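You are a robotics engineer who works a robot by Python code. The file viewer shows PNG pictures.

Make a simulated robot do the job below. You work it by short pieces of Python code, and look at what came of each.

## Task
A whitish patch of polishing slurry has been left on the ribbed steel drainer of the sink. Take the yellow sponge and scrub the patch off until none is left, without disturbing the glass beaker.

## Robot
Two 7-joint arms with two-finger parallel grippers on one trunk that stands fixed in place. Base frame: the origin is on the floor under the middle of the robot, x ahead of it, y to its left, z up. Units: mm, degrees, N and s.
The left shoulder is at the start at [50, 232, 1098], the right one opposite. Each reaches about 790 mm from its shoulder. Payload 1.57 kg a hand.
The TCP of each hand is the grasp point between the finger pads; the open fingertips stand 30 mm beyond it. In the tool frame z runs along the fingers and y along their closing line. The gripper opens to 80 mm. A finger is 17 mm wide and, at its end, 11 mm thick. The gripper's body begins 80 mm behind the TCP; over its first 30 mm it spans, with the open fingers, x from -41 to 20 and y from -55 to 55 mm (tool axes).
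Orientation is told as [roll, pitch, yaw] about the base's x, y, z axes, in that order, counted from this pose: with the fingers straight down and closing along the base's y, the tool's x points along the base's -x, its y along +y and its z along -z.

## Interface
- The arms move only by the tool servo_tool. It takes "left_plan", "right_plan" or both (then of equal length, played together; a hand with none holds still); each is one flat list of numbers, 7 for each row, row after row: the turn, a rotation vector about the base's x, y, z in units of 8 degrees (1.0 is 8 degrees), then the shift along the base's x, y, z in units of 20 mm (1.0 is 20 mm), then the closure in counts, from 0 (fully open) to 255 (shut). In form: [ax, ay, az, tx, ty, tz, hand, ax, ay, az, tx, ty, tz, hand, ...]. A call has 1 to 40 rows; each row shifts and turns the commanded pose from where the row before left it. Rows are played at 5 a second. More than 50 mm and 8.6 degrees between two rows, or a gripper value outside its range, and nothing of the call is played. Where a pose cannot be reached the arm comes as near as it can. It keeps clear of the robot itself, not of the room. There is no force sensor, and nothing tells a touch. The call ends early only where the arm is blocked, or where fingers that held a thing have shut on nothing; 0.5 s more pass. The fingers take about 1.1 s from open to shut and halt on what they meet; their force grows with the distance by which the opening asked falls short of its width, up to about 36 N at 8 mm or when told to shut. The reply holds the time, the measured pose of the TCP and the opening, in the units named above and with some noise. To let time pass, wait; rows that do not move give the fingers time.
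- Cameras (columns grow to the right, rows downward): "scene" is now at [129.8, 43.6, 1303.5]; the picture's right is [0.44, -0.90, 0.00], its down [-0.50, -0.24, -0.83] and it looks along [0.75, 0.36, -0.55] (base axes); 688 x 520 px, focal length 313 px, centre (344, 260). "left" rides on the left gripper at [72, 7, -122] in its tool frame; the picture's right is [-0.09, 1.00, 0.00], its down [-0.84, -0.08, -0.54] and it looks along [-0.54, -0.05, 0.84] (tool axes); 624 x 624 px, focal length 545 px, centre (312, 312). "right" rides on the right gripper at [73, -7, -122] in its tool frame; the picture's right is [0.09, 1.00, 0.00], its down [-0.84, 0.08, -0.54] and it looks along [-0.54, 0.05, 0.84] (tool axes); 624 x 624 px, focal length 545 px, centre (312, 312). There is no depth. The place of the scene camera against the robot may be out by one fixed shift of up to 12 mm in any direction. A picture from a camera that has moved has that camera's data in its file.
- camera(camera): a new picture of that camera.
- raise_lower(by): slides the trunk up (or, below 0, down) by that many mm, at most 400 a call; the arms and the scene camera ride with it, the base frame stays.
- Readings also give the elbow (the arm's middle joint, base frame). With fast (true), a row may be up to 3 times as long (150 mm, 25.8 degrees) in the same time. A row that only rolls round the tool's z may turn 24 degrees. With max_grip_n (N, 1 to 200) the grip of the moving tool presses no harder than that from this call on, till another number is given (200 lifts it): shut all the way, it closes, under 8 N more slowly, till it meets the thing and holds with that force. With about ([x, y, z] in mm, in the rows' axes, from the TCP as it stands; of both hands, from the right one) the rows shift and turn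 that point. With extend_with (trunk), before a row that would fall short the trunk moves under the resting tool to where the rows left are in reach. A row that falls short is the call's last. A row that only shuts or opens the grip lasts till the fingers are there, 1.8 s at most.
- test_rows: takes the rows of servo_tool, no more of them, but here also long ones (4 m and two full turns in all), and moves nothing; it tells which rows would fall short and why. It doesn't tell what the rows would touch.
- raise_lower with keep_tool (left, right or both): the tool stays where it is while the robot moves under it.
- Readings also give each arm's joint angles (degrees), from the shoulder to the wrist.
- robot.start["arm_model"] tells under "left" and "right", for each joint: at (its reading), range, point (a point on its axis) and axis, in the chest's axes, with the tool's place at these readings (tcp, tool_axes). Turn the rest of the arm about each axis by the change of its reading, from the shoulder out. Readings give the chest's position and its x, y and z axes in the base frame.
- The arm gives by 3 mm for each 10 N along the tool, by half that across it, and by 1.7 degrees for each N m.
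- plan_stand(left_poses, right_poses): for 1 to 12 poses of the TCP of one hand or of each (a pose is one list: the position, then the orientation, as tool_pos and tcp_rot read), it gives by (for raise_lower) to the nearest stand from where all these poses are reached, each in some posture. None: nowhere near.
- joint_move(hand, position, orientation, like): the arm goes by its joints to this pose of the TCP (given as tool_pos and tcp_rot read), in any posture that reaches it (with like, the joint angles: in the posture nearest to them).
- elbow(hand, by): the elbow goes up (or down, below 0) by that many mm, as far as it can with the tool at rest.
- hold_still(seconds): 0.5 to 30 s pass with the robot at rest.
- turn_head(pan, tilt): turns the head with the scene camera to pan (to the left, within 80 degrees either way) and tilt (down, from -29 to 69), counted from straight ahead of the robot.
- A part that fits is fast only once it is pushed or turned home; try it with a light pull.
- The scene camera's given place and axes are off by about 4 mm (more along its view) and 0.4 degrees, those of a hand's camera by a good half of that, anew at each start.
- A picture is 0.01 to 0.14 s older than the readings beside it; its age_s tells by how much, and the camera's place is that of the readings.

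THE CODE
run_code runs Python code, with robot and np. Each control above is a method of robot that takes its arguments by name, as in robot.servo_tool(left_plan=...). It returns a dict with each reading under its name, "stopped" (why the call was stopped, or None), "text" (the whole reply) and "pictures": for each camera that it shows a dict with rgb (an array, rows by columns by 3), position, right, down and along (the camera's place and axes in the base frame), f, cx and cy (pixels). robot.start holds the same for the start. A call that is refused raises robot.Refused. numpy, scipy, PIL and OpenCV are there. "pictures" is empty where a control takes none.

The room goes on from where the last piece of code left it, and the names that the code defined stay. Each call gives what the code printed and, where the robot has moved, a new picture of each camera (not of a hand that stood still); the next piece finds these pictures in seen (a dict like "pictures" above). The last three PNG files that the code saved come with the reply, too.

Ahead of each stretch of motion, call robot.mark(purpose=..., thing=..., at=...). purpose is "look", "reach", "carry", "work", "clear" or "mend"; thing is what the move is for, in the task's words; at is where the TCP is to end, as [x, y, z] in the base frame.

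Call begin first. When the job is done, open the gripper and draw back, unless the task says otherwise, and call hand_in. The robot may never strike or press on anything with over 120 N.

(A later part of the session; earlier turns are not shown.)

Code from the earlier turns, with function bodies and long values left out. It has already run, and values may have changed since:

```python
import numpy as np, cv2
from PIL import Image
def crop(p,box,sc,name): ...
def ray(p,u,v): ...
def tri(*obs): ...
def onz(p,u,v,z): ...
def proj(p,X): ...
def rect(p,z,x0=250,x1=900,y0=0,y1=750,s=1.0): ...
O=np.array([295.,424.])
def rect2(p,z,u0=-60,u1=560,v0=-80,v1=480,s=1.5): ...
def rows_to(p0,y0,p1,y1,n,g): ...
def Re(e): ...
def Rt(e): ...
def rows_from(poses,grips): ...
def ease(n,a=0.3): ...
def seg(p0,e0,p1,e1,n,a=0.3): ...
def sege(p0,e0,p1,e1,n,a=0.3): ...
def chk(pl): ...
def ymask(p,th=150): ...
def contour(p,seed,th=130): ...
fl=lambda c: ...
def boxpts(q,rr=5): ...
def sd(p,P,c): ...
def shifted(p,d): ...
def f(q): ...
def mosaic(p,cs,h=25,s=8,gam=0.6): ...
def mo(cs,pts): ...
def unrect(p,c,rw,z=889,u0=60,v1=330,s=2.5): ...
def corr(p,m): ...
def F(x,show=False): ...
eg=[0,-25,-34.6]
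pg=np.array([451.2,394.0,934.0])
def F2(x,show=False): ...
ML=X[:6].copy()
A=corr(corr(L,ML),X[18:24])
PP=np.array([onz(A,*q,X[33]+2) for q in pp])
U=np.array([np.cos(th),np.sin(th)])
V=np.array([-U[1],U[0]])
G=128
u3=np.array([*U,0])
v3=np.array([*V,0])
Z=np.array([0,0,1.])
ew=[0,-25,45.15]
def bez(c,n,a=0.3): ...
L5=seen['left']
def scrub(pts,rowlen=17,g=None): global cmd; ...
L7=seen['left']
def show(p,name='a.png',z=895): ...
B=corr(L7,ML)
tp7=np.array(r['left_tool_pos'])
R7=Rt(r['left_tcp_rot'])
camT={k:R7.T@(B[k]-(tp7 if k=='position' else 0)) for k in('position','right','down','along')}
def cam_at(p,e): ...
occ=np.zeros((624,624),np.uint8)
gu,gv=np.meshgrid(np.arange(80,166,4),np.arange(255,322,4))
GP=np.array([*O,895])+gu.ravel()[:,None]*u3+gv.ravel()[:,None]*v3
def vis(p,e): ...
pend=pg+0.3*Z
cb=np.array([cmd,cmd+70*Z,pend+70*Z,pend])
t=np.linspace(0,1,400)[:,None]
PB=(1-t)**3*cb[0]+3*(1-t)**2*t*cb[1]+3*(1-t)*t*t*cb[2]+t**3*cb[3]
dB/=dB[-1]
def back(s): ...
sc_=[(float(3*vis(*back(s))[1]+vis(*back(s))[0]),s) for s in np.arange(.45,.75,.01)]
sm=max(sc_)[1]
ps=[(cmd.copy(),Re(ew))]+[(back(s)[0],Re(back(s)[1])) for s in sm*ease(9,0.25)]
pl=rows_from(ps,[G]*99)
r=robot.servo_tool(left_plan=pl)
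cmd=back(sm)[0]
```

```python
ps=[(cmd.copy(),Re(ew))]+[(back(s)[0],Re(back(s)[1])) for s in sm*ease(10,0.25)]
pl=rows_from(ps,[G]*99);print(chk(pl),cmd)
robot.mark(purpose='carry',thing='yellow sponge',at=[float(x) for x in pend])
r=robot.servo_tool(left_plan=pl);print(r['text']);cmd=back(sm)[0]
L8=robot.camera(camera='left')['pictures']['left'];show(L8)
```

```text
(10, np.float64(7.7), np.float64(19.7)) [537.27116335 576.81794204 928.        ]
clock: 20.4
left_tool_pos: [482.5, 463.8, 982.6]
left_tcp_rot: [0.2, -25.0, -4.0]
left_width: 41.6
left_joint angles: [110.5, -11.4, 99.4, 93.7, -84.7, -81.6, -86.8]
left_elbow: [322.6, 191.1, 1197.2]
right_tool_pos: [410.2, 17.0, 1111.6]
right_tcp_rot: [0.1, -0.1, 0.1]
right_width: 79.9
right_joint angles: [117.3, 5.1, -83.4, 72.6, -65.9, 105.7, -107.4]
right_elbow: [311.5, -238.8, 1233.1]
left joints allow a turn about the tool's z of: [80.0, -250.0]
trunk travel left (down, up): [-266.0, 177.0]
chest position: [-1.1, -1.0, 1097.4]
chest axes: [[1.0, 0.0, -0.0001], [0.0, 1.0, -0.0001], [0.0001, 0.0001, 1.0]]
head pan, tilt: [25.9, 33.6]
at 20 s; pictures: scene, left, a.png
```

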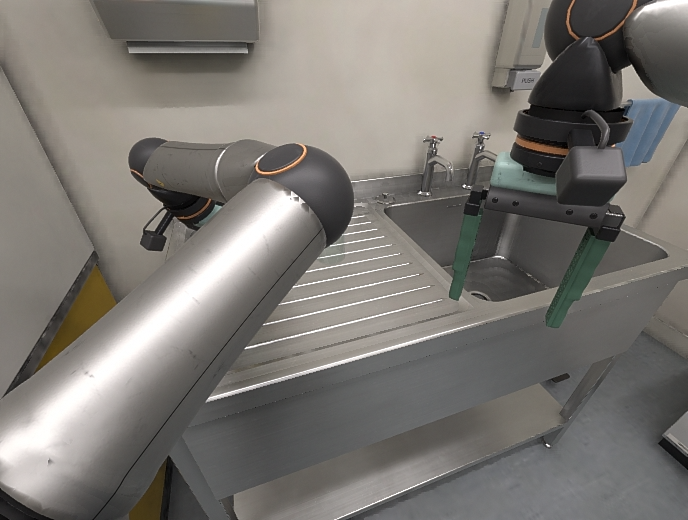

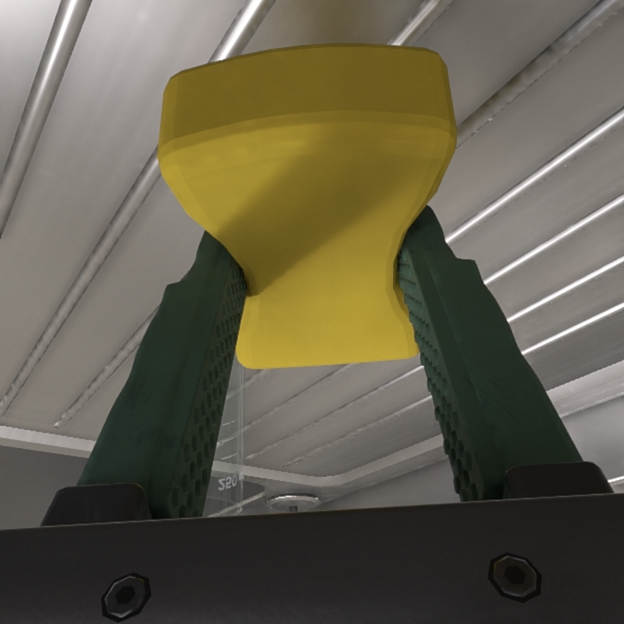

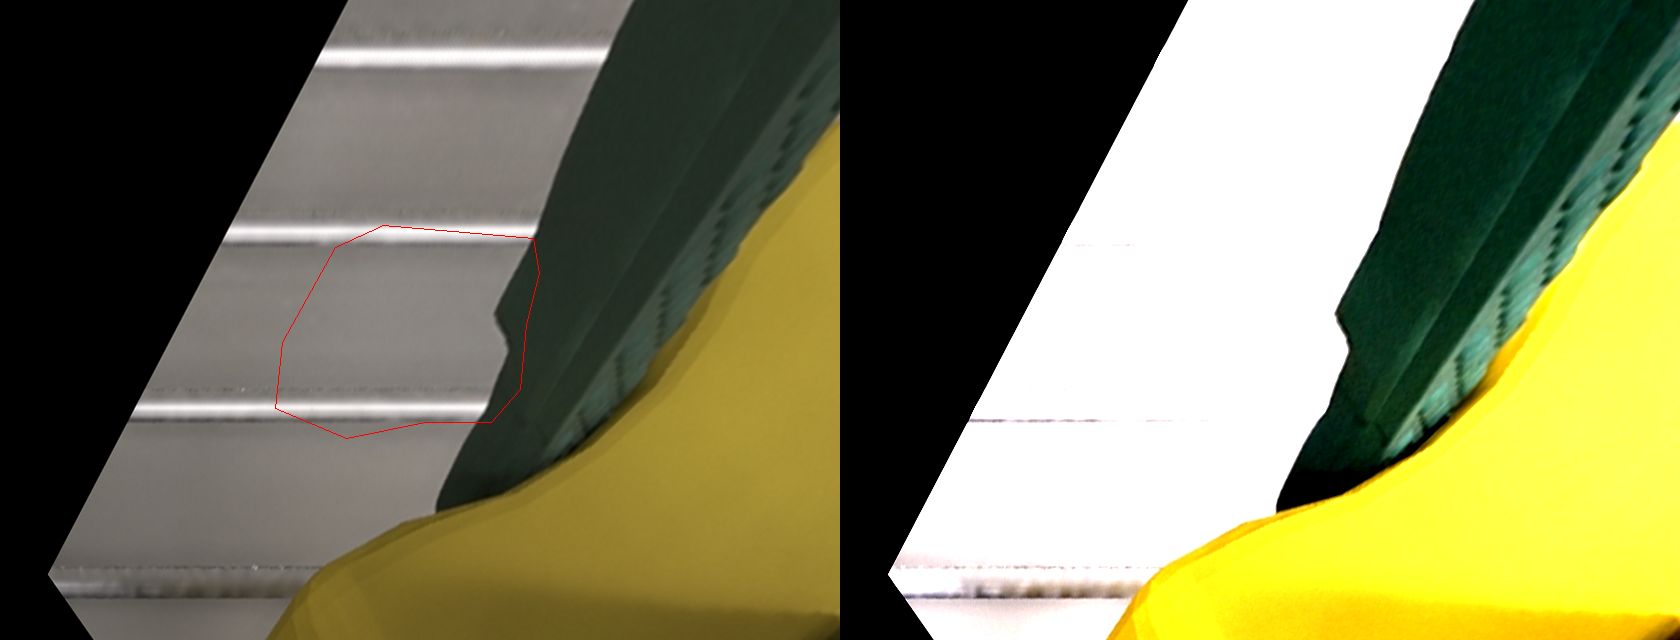

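```python
def avg(n=6):
    ps=[robot.camera(camera='left')['pictures']['left'] for _ in range(n)]
    q=dict(ps[0]);q['rgb']=np.mean([p['rgb'] for p in ps],0).astype(np.float32);return q
def show2(p,name='a.png',z=893,k=8):
    b=rect2(corr(p,ML),z,20,230,210,370,4)
    e=np.clip((b.astype(float)-np.median(b[260:370,330:450],axis=(0,1)))*k+128,0,255).astype(np.uint8)
    Image.fromarray(e).save(name)
show2(avg())
```

```text
at 20 s; pictures: a.png
```

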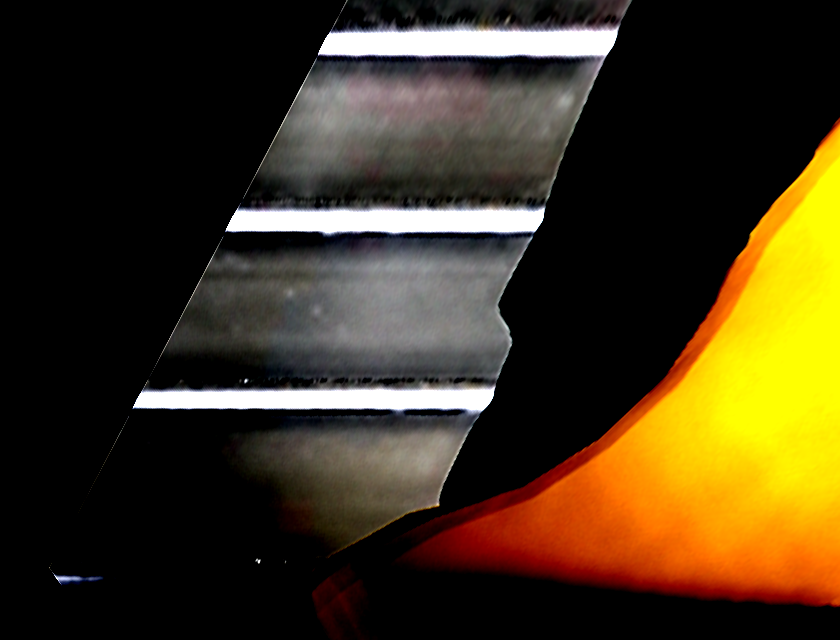

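```python
L8a=avg(12)
def chroma(p,z=893,cal=True,k=25):
    b=rect2(corr(p,ML) if cal else p,z,20,230,210,370,4).astype(np.float32)
    b=cv2.GaussianBlur(b,(0,0),4)
    d=(b[...,2]-b[...,0])/(b.mean(2)+1)*130
    e=np.clip((d+8)*k+128,0,255).astype(np.uint8);e=np.dstack([e]*3)
    uv=(PP[:,:2]-O)@np.array([U,V]).T
    for q in np.c_[(uv[:,0]-20)*4,(370-uv[:,1])*4].astype(int): cv2.circle(e,tuple(q),2,(255,0,0),-1)
    return e,b
e8,b8=chroma(L8a);e7,b7=chroma(L7);e0_,b0=chroma(A,cal=False);e5,b5=chroma(L5)
Image.fromarray(np.vstack([np.hstack([e8,e7]),np.hstack([e0_,e5])])).save('a.png')
for n,b in(('now',b8),('L7',b7),('start',b0)):
    print(n,[b[300,x].round(1).tolist() for x in (220,250,320,380,440,480,560,580)],b[130,420].round(1),b[470,400].round(1))
```

```text
now [[135.10000610351562, 130.1999969482422, 123.9000015258789], [135.0, 129.89999389648438, 123.4000015258789], [138.8000030517578, 134.0, 128.6999969482422], [144.0, 139.1999969482422, 133.89999389648438], [142.89999389648438, 138.3000030517578, 132.60000610351562], [142.0, 137.3000030517578, 131.60000610351562], [38.5, 49.20000076293945, 38.20000076293945], [38.5, 49.099998474121094, 37.70000076293945]] [139.9 134.7 128.3] [143.9 137.9 130. ]
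L7 [[146.8000030517578, 126.0, 44.0], [148.6999969482422, 127.0999984741211, 43.79999923706055], [149.39999389648438, 128.60000610351562, 44.400001525878906], [132.10000610351562, 127.5, 122.4000015258789], [135.6999969482422, 130.89999389648438, 125.5999984741211], [135.6999969482422, 130.8000030517578, 125.0999984741211], [137.5, 131.89999389648438, 125.0999984741211], [137.3000030517578, 131.5, 124.30000305175781]] [40.1 50.9 38.9] [145.  138.9 132.6]
start [[140.6999969482422, 135.5, 129.89999389648438], [141.5, 136.39999389648438, 130.10000610351562], [164.8000030517578, 165.6999969482422, 167.10000610351562], [174.60000610351562, 175.8000030517578, 177.1999969482422], [175.39999389648438, 177.10000610351562, 178.5], [173.8000030517578, 175.39999389648438, 176.89999389648438], [147.39999389648438, 142.3000030517578, 134.6999969482422], [147.0, 141.60000610351562, 135.5]] [140.8 135.  129. ] [152.4 147.  140.2]
at 20 s; pictures: a.png
```

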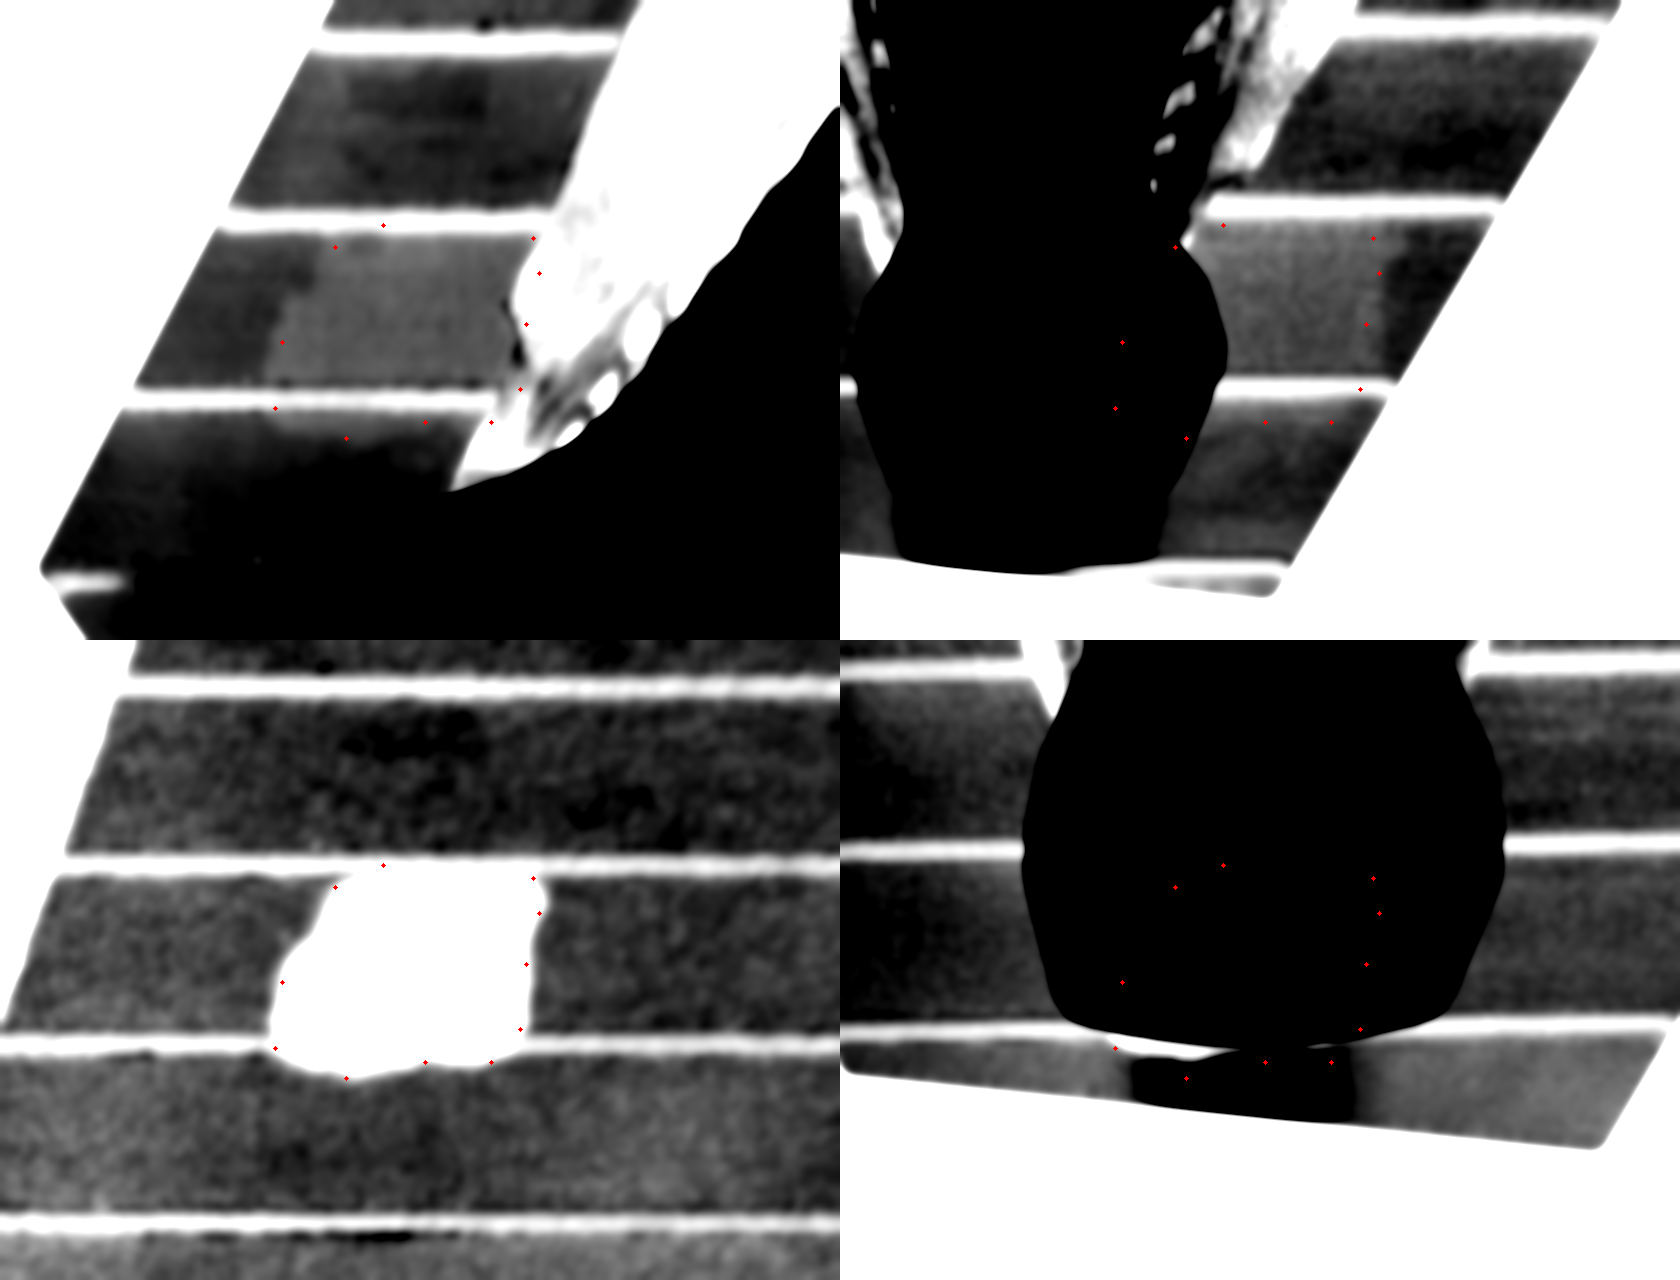

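```python
from PIL import ImageDraw
def prof(p,cal=True,rows=(320,370)):
    b=rect2(corr(p,ML) if cal else p,893,20,230,210,370,4).astype(np.float32)
    return b[rows[0]:rows[1]].mean(0)
for n,p,cal,xs in(('now',L8a,True,range(210,340,10)),('L7',L7,True,range(480,570,8)),('start',A,False,range(210,340,10))):
    pr=prof(p,cal,(330,370) if n!='L7' else (270,320));print(n)
    for x in xs: print(x,pr[x-4:x+4].mean(0).round(1))
b=rect2(corr(L8a,ML),893,20,230,210,370,4).astype(np.float32);b7=rect2(corr(L7,ML),893,20,230,210,370,4).astype(np.float32)
def en(b,c): 
    g=cv2.GaussianBlur(b[...,c],(0,0),2);return np.clip((g-np.median(g[260:370,380:480]))*12+150,0,255).astype(np.uint8)[150:500,130:650]
Image.fromarray(np.vstack([np.hstack([en(b,c) for c in range(3)]),np.hstack([en(b7,c) for c in range(3)])])).save('a.png')
```

```text
now
210 [129.6 124.8 118.7]
220 [129.9 125.1 118.8]
230 [130.3 125.3 119. ]
240 [130.9 125.9 119.6]
250 [131.3 126.4 120.1]
260 [132.2 127.4 121. ]
270 [132.8 128.3 122.7]
280 [133.5 129.3 124.3]
290 [134.3 130.  125. ]
300 [134.9 130.6 125.4]
310 [135.9 131.4 126.1]
320 [136.5 132.  126.9]
330 [137.7 133.  127.7]
L7
480 [135.7 131.  125.5]
488 [136.  131.3 125.7]
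496 [136.1 131.5 126. ]
504 [135.5 131.  125.4]
512 [135.4 131.  125.1]
520 [135.1 130.5 125.2]
528 [134.7 130.3 124.9]
536 [134.7 130.4 124.7]
544 [136.3 131.4 124.9]
552 [137.3 132.1 125. ]
560 [137.4 132.  124.8]
568 [137.4 132.  124.9]
start
210 [137.8 133.2 127.6]
220 [138.7 133.5 128. ]
230 [140.1 134.7 129. ]
240 [140.4 135.5 129.6]
250 [141.1 135.8 130.1]
260 [141.4 136.1 130. ]
270 [137.6 133.4 128.6]
280 [142.7 142.3 140.8]
290 [166.8 168.2 169.5]
300 [172.9 174.3 176.5]
310 [175.3 176.8 178.9]
320 [175.9 177.  178.7]
330 [175.4 176.6 178.8]
at 20 s; pictures: a.png
```

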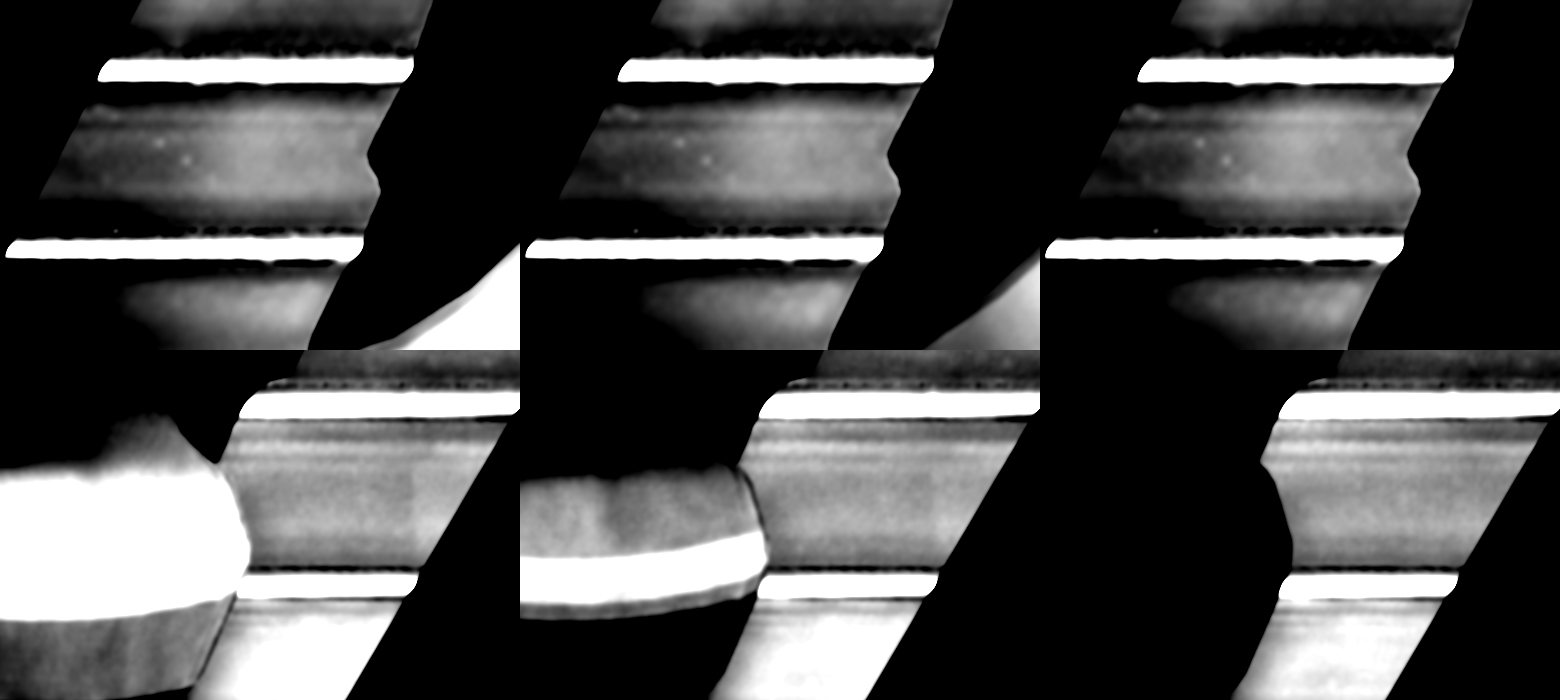

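```python
ss=sm+(1-sm)*ease(9,0.35)
ps=[(back(sm)[0],Re(back(sm)[1]))]+[(back(s)[0]+Z*0.7*(s-sm)/(1-sm),Re(back(s)[1])) for s in ss]
pl=rows_from(ps,[G]*99);print(chk(pl))
robot.mark(purpose='carry',thing='yellow sponge',at=[float(x) for x in ps[-1][0]])
r=robot.servo_tool(left_plan=pl);cmd=ps[-1][0];print(r['stopped'],r['left_tool_pos'],r['left_tcp_rot'],r['left_width'],cmd)
```

```text
(9, np.float64(6.7), np.float64(17.0))
None [450.6, 393.7, 935.2] [-0.1, -24.6, -34.8] 41.7 [451.2 394.  935. ]
at 23 s; pictures: scene, left
```

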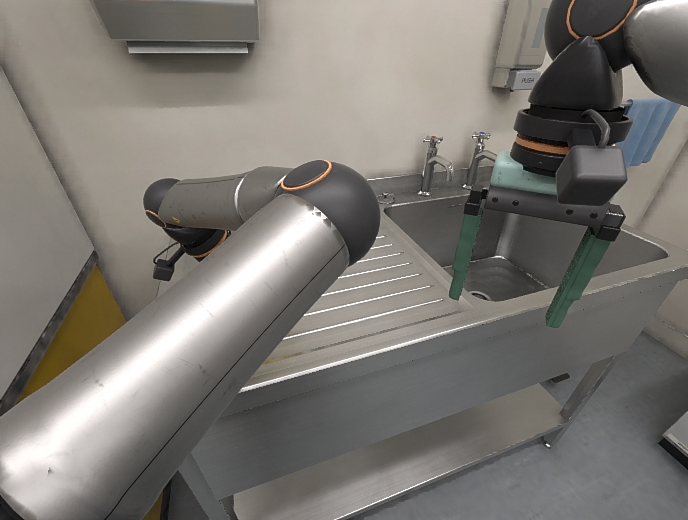

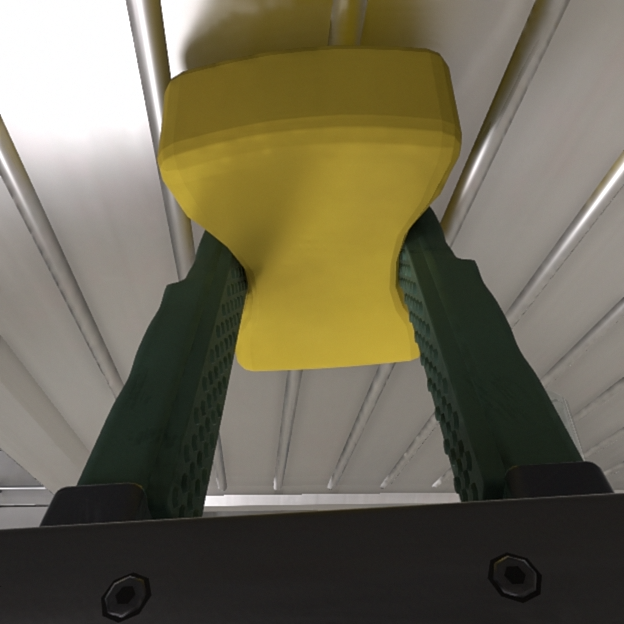

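```python
occ=np.zeros((624,624),np.uint8)
cv2.fillPoly(occ,[np.array([(0,410),(85,288),(145,220),(182,220),(192,272),(97,520),(578,492),(455,252),(458,195),(500,195),(565,252),(624,320),(624,624),(0,624)])],1)
zt=Rt(eg)[:,2];pf=cmd-170*zt;ef=np.array([0,-15,-5.])
print(pf,vis(pf,ef))
sq=ease(10,0.3)
ps=[(cmd.copy(),Re(eg))]*2+[(cmd+(pf-cmd)*s,Re(np.array(eg)+(ef-eg)*np.interp(s,[0,.22,.4,1],[0,0,.15,1]))) for s in sq]
pl=rows_from(ps,[0]*99);print(chk(pl));t=robot.test_rows(left_plan=pl)['text'];print(t)
assert 'every row' in t and vis(pf,ef)[0]>0.9
robot.mark(purpose='clear',thing='yellow sponge',at=[float(x) for x in pf])
r=robot.servo_tool(left_plan=pl);cmd=pf;print(r['text'])
L9=avg(10);e9,b9=chroma(L9);Image.fromarray(e9).save('b.png');show2(L9,'a.png',k=5)
```

```text
[ 392.06168159  434.7967932  1089.0723238 ] (np.float64(0.28), np.float64(0.28))
(11, np.float64(6.3), np.float64(24.3))
every row is in reach
Traceback (most recent call last):
  File "code27", line 9, in <module>
    assert 'every row' in t and vis(pf,ef)[0]>0.9
           ^^^^^^^^^^^^^^^^^^^^^^^^^^^^^^^^^^^^^^
AssertionError
at 23 s; pictures: scene
```

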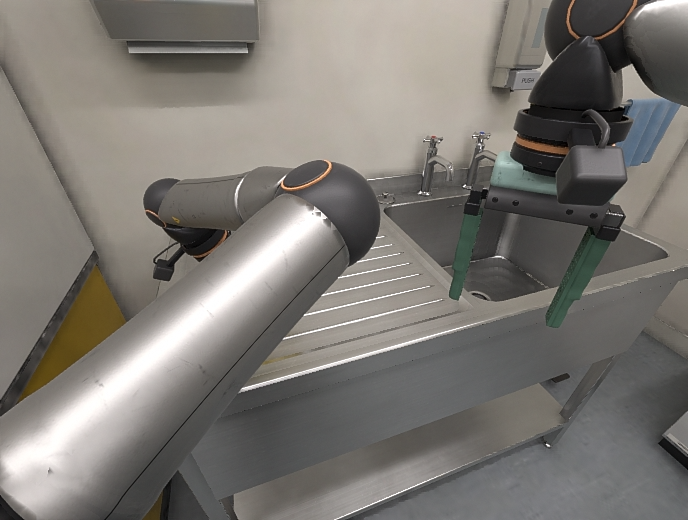

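```python
for d in (170,200):
  for pit in (-15,-25,-30):
    print(d,pit,[(y,float(vis(cmd-d*zt,[0,pit,y])[0])) for y in (-34.6,-25,-20,-15,-10,-5,0,5)])
```

```text
170 -15 [(-34.6, 0.24), (-25, 0.67), (-20, 0.68), (-15, 0.54), (-10, 0.36), (-5, 0.28), (0, 0.4), (5, 0.64)]
170 -25 [(-34.6, 0.18), (-25, 0.63), (-20, 0.84), (-15, 0.95), (-10, 0.79), (-5, 0.7), (0, 0.7), (5, 0.75)]
170 -30 [(-34.6, 0.14), (-25, 0.58), (-20, 0.81), (-15, 0.95), (-10, 1.0), (-5, 0.95), (0, 0.94), (5, 0.97)]
200 -15 [(-34.6, 0.47), (-25, 0.84), (-20, 0.74), (-15, 0.51), (-10, 0.35), (-5, 0.34), (0, 0.53), (5, 0.78)]
200 -25 [(-34.6, 0.36), (-25, 0.83), (-20, 0.96), (-15, 1.0), (-10, 0.9), (-5, 0.85), (0, 0.9), (5, 0.94)]
200 -30 [(-34.6, 0.28), (-25, 0.79), (-20, 0.94), (-15, 1.0), (-10, 1.0), (-5, 1.0), (0, 1.0), (5, 1.0)]
at 23 s; pictures: none, as the robot has not moved
```

```python
pf=cmd-195*zt;ef=np.array([0,-26,-15.])
sq=ease(10,0.3)
ps=[(cmd.copy(),Re(eg))]*2+[(cmd+(pf-cmd)*s,Re(np.array(eg)+(ef-eg)*np.interp(s,[0,.2,.4,1],[0,0,.17,1]))) for s in sq]
pl=rows_from(ps,[0]*99);print(chk(pl),vis(pf,ef));t=robot.test_rows(left_plan=pl)['text'];print(t)
assert 'every row' in t
robot.mark(purpose='clear',thing='yellow sponge',at=[float(x) for x in pf])
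r=robot.servo_tool(left_plan=pl);cmd=pf;print(r['text'])
L9=avg(10);e9,b9=chroma(L9);Image.fromarray(e9).save('b.png');show2(L9,'a.png',k=5)
B9=corr(L9,ML)
Image.fromarray(np.hstack([rect2(A,895,40,400,0,350,2),np.clip(rect2(B9,895,40,400,0,350,2),0,255).astype(np.uint8)])).save('c.png')
```

```text
(11, np.float64(3.9), np.float64(27.9)) (np.float64(1.0), np.float64(1.0))
every row is in reach
clock: 25.7
left_tool_pos: [383.7, 440.9, 1111.2]
left_tcp_rot: [0.1, -25.7, -15.2]
left_width: 79.9
left_joint angles: [125.5, -13.8, 85.7, 102.4, -101.4, -100.7, -103.1]
left_elbow: [285.8, 180.6, 1269.1]
right_tool_pos: [410.2, 16.8, 1111.6]
right_tcp_rot: [0.1, -0.1, 0.1]
right_width: 79.9
right_joint angles: [117.3, 5.1, -83.4, 72.7, -65.9, 105.7, -107.4]
right_elbow: [311.5, -238.8, 1233.1]
left joints allow a turn about the tool's z of: [70.0, -270.0]
trunk travel left (down, up): [-266.0, 177.0]
chest position: [-1.2, -1.1, 1097.6]
chest axes: [[1.0, 0.0, 0.0], [0.0, 1.0, 0.0], [0.0, 0.0, 1.0]]
head pan, tilt: [25.9, 33.6]
at 26 s; pictures: scene, left, b.png, a.png, c.png
```

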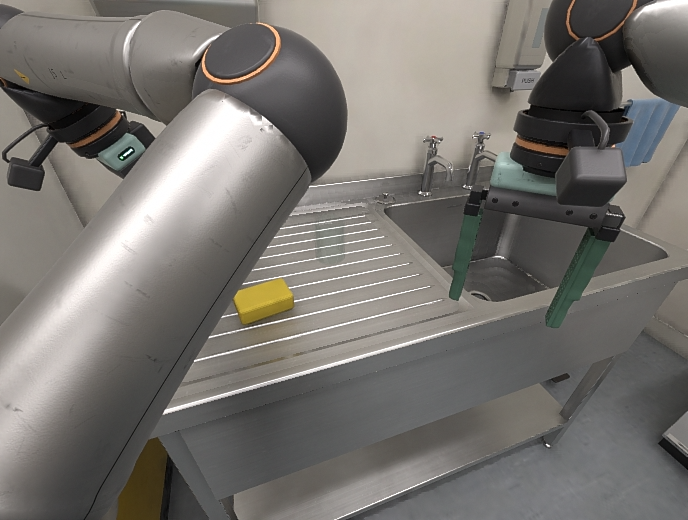

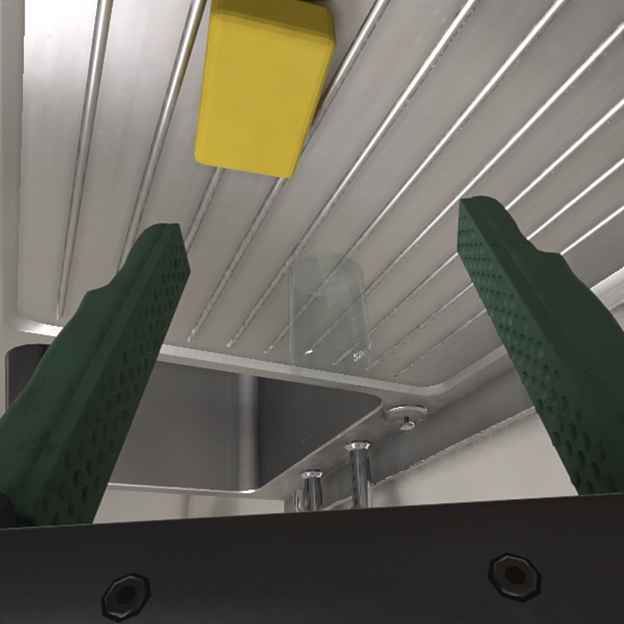

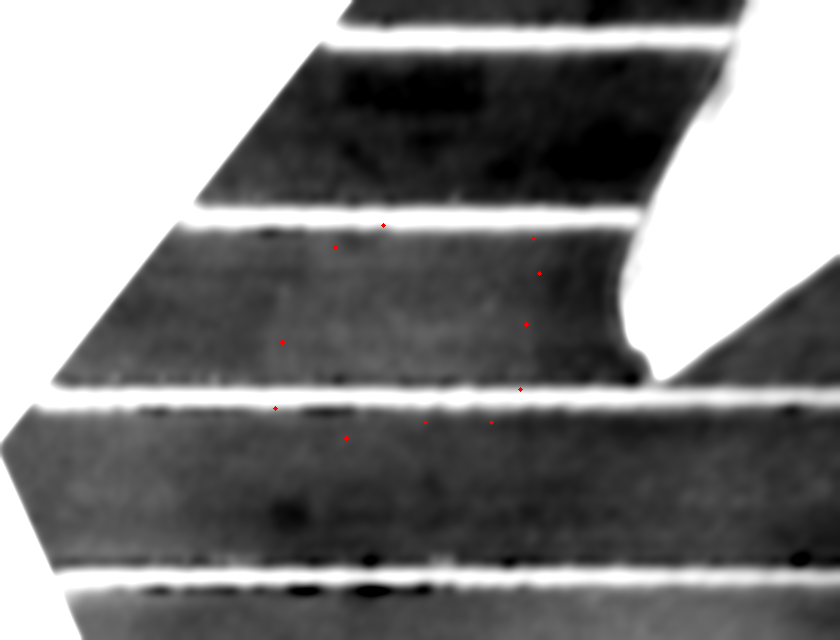

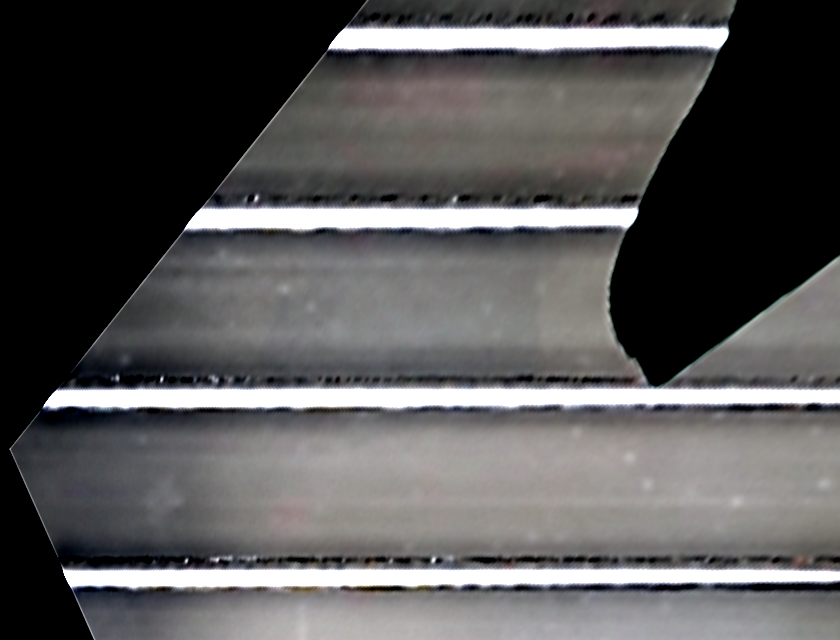

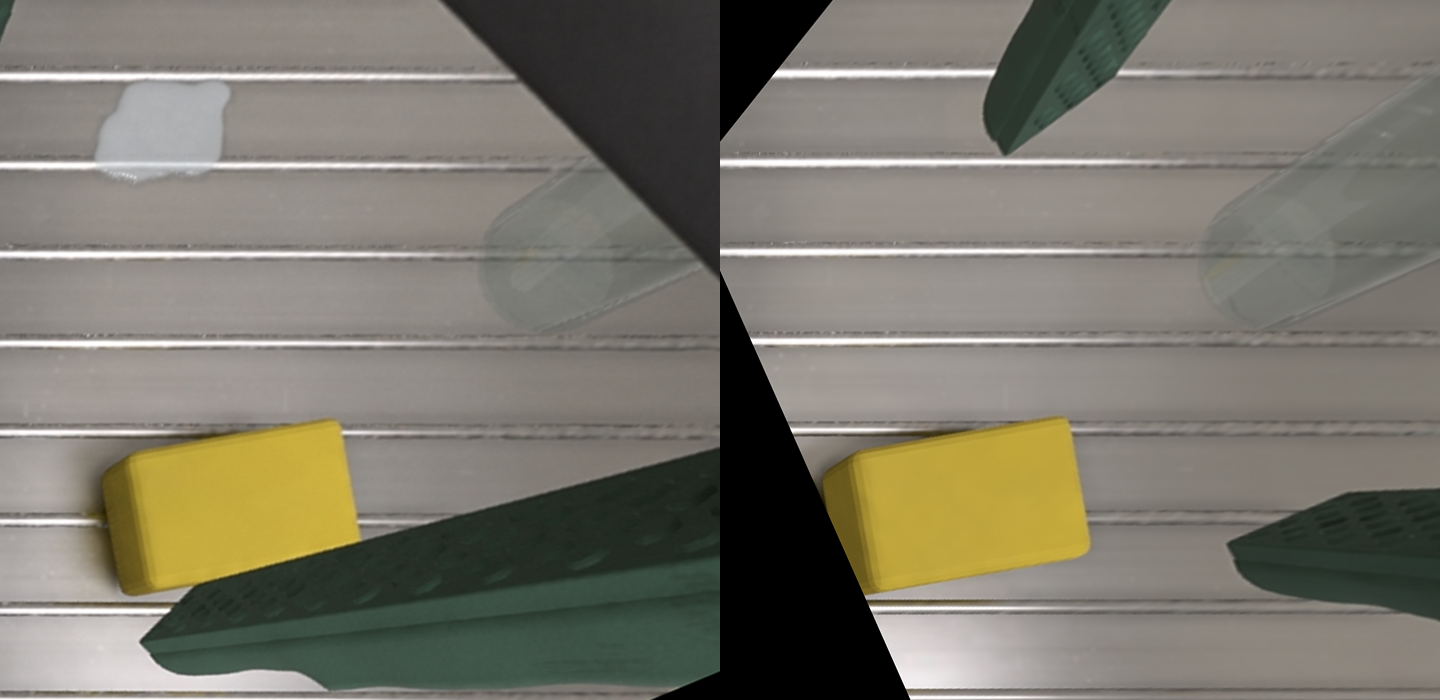

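Request:
hand_in()

```text
Handed in.
```

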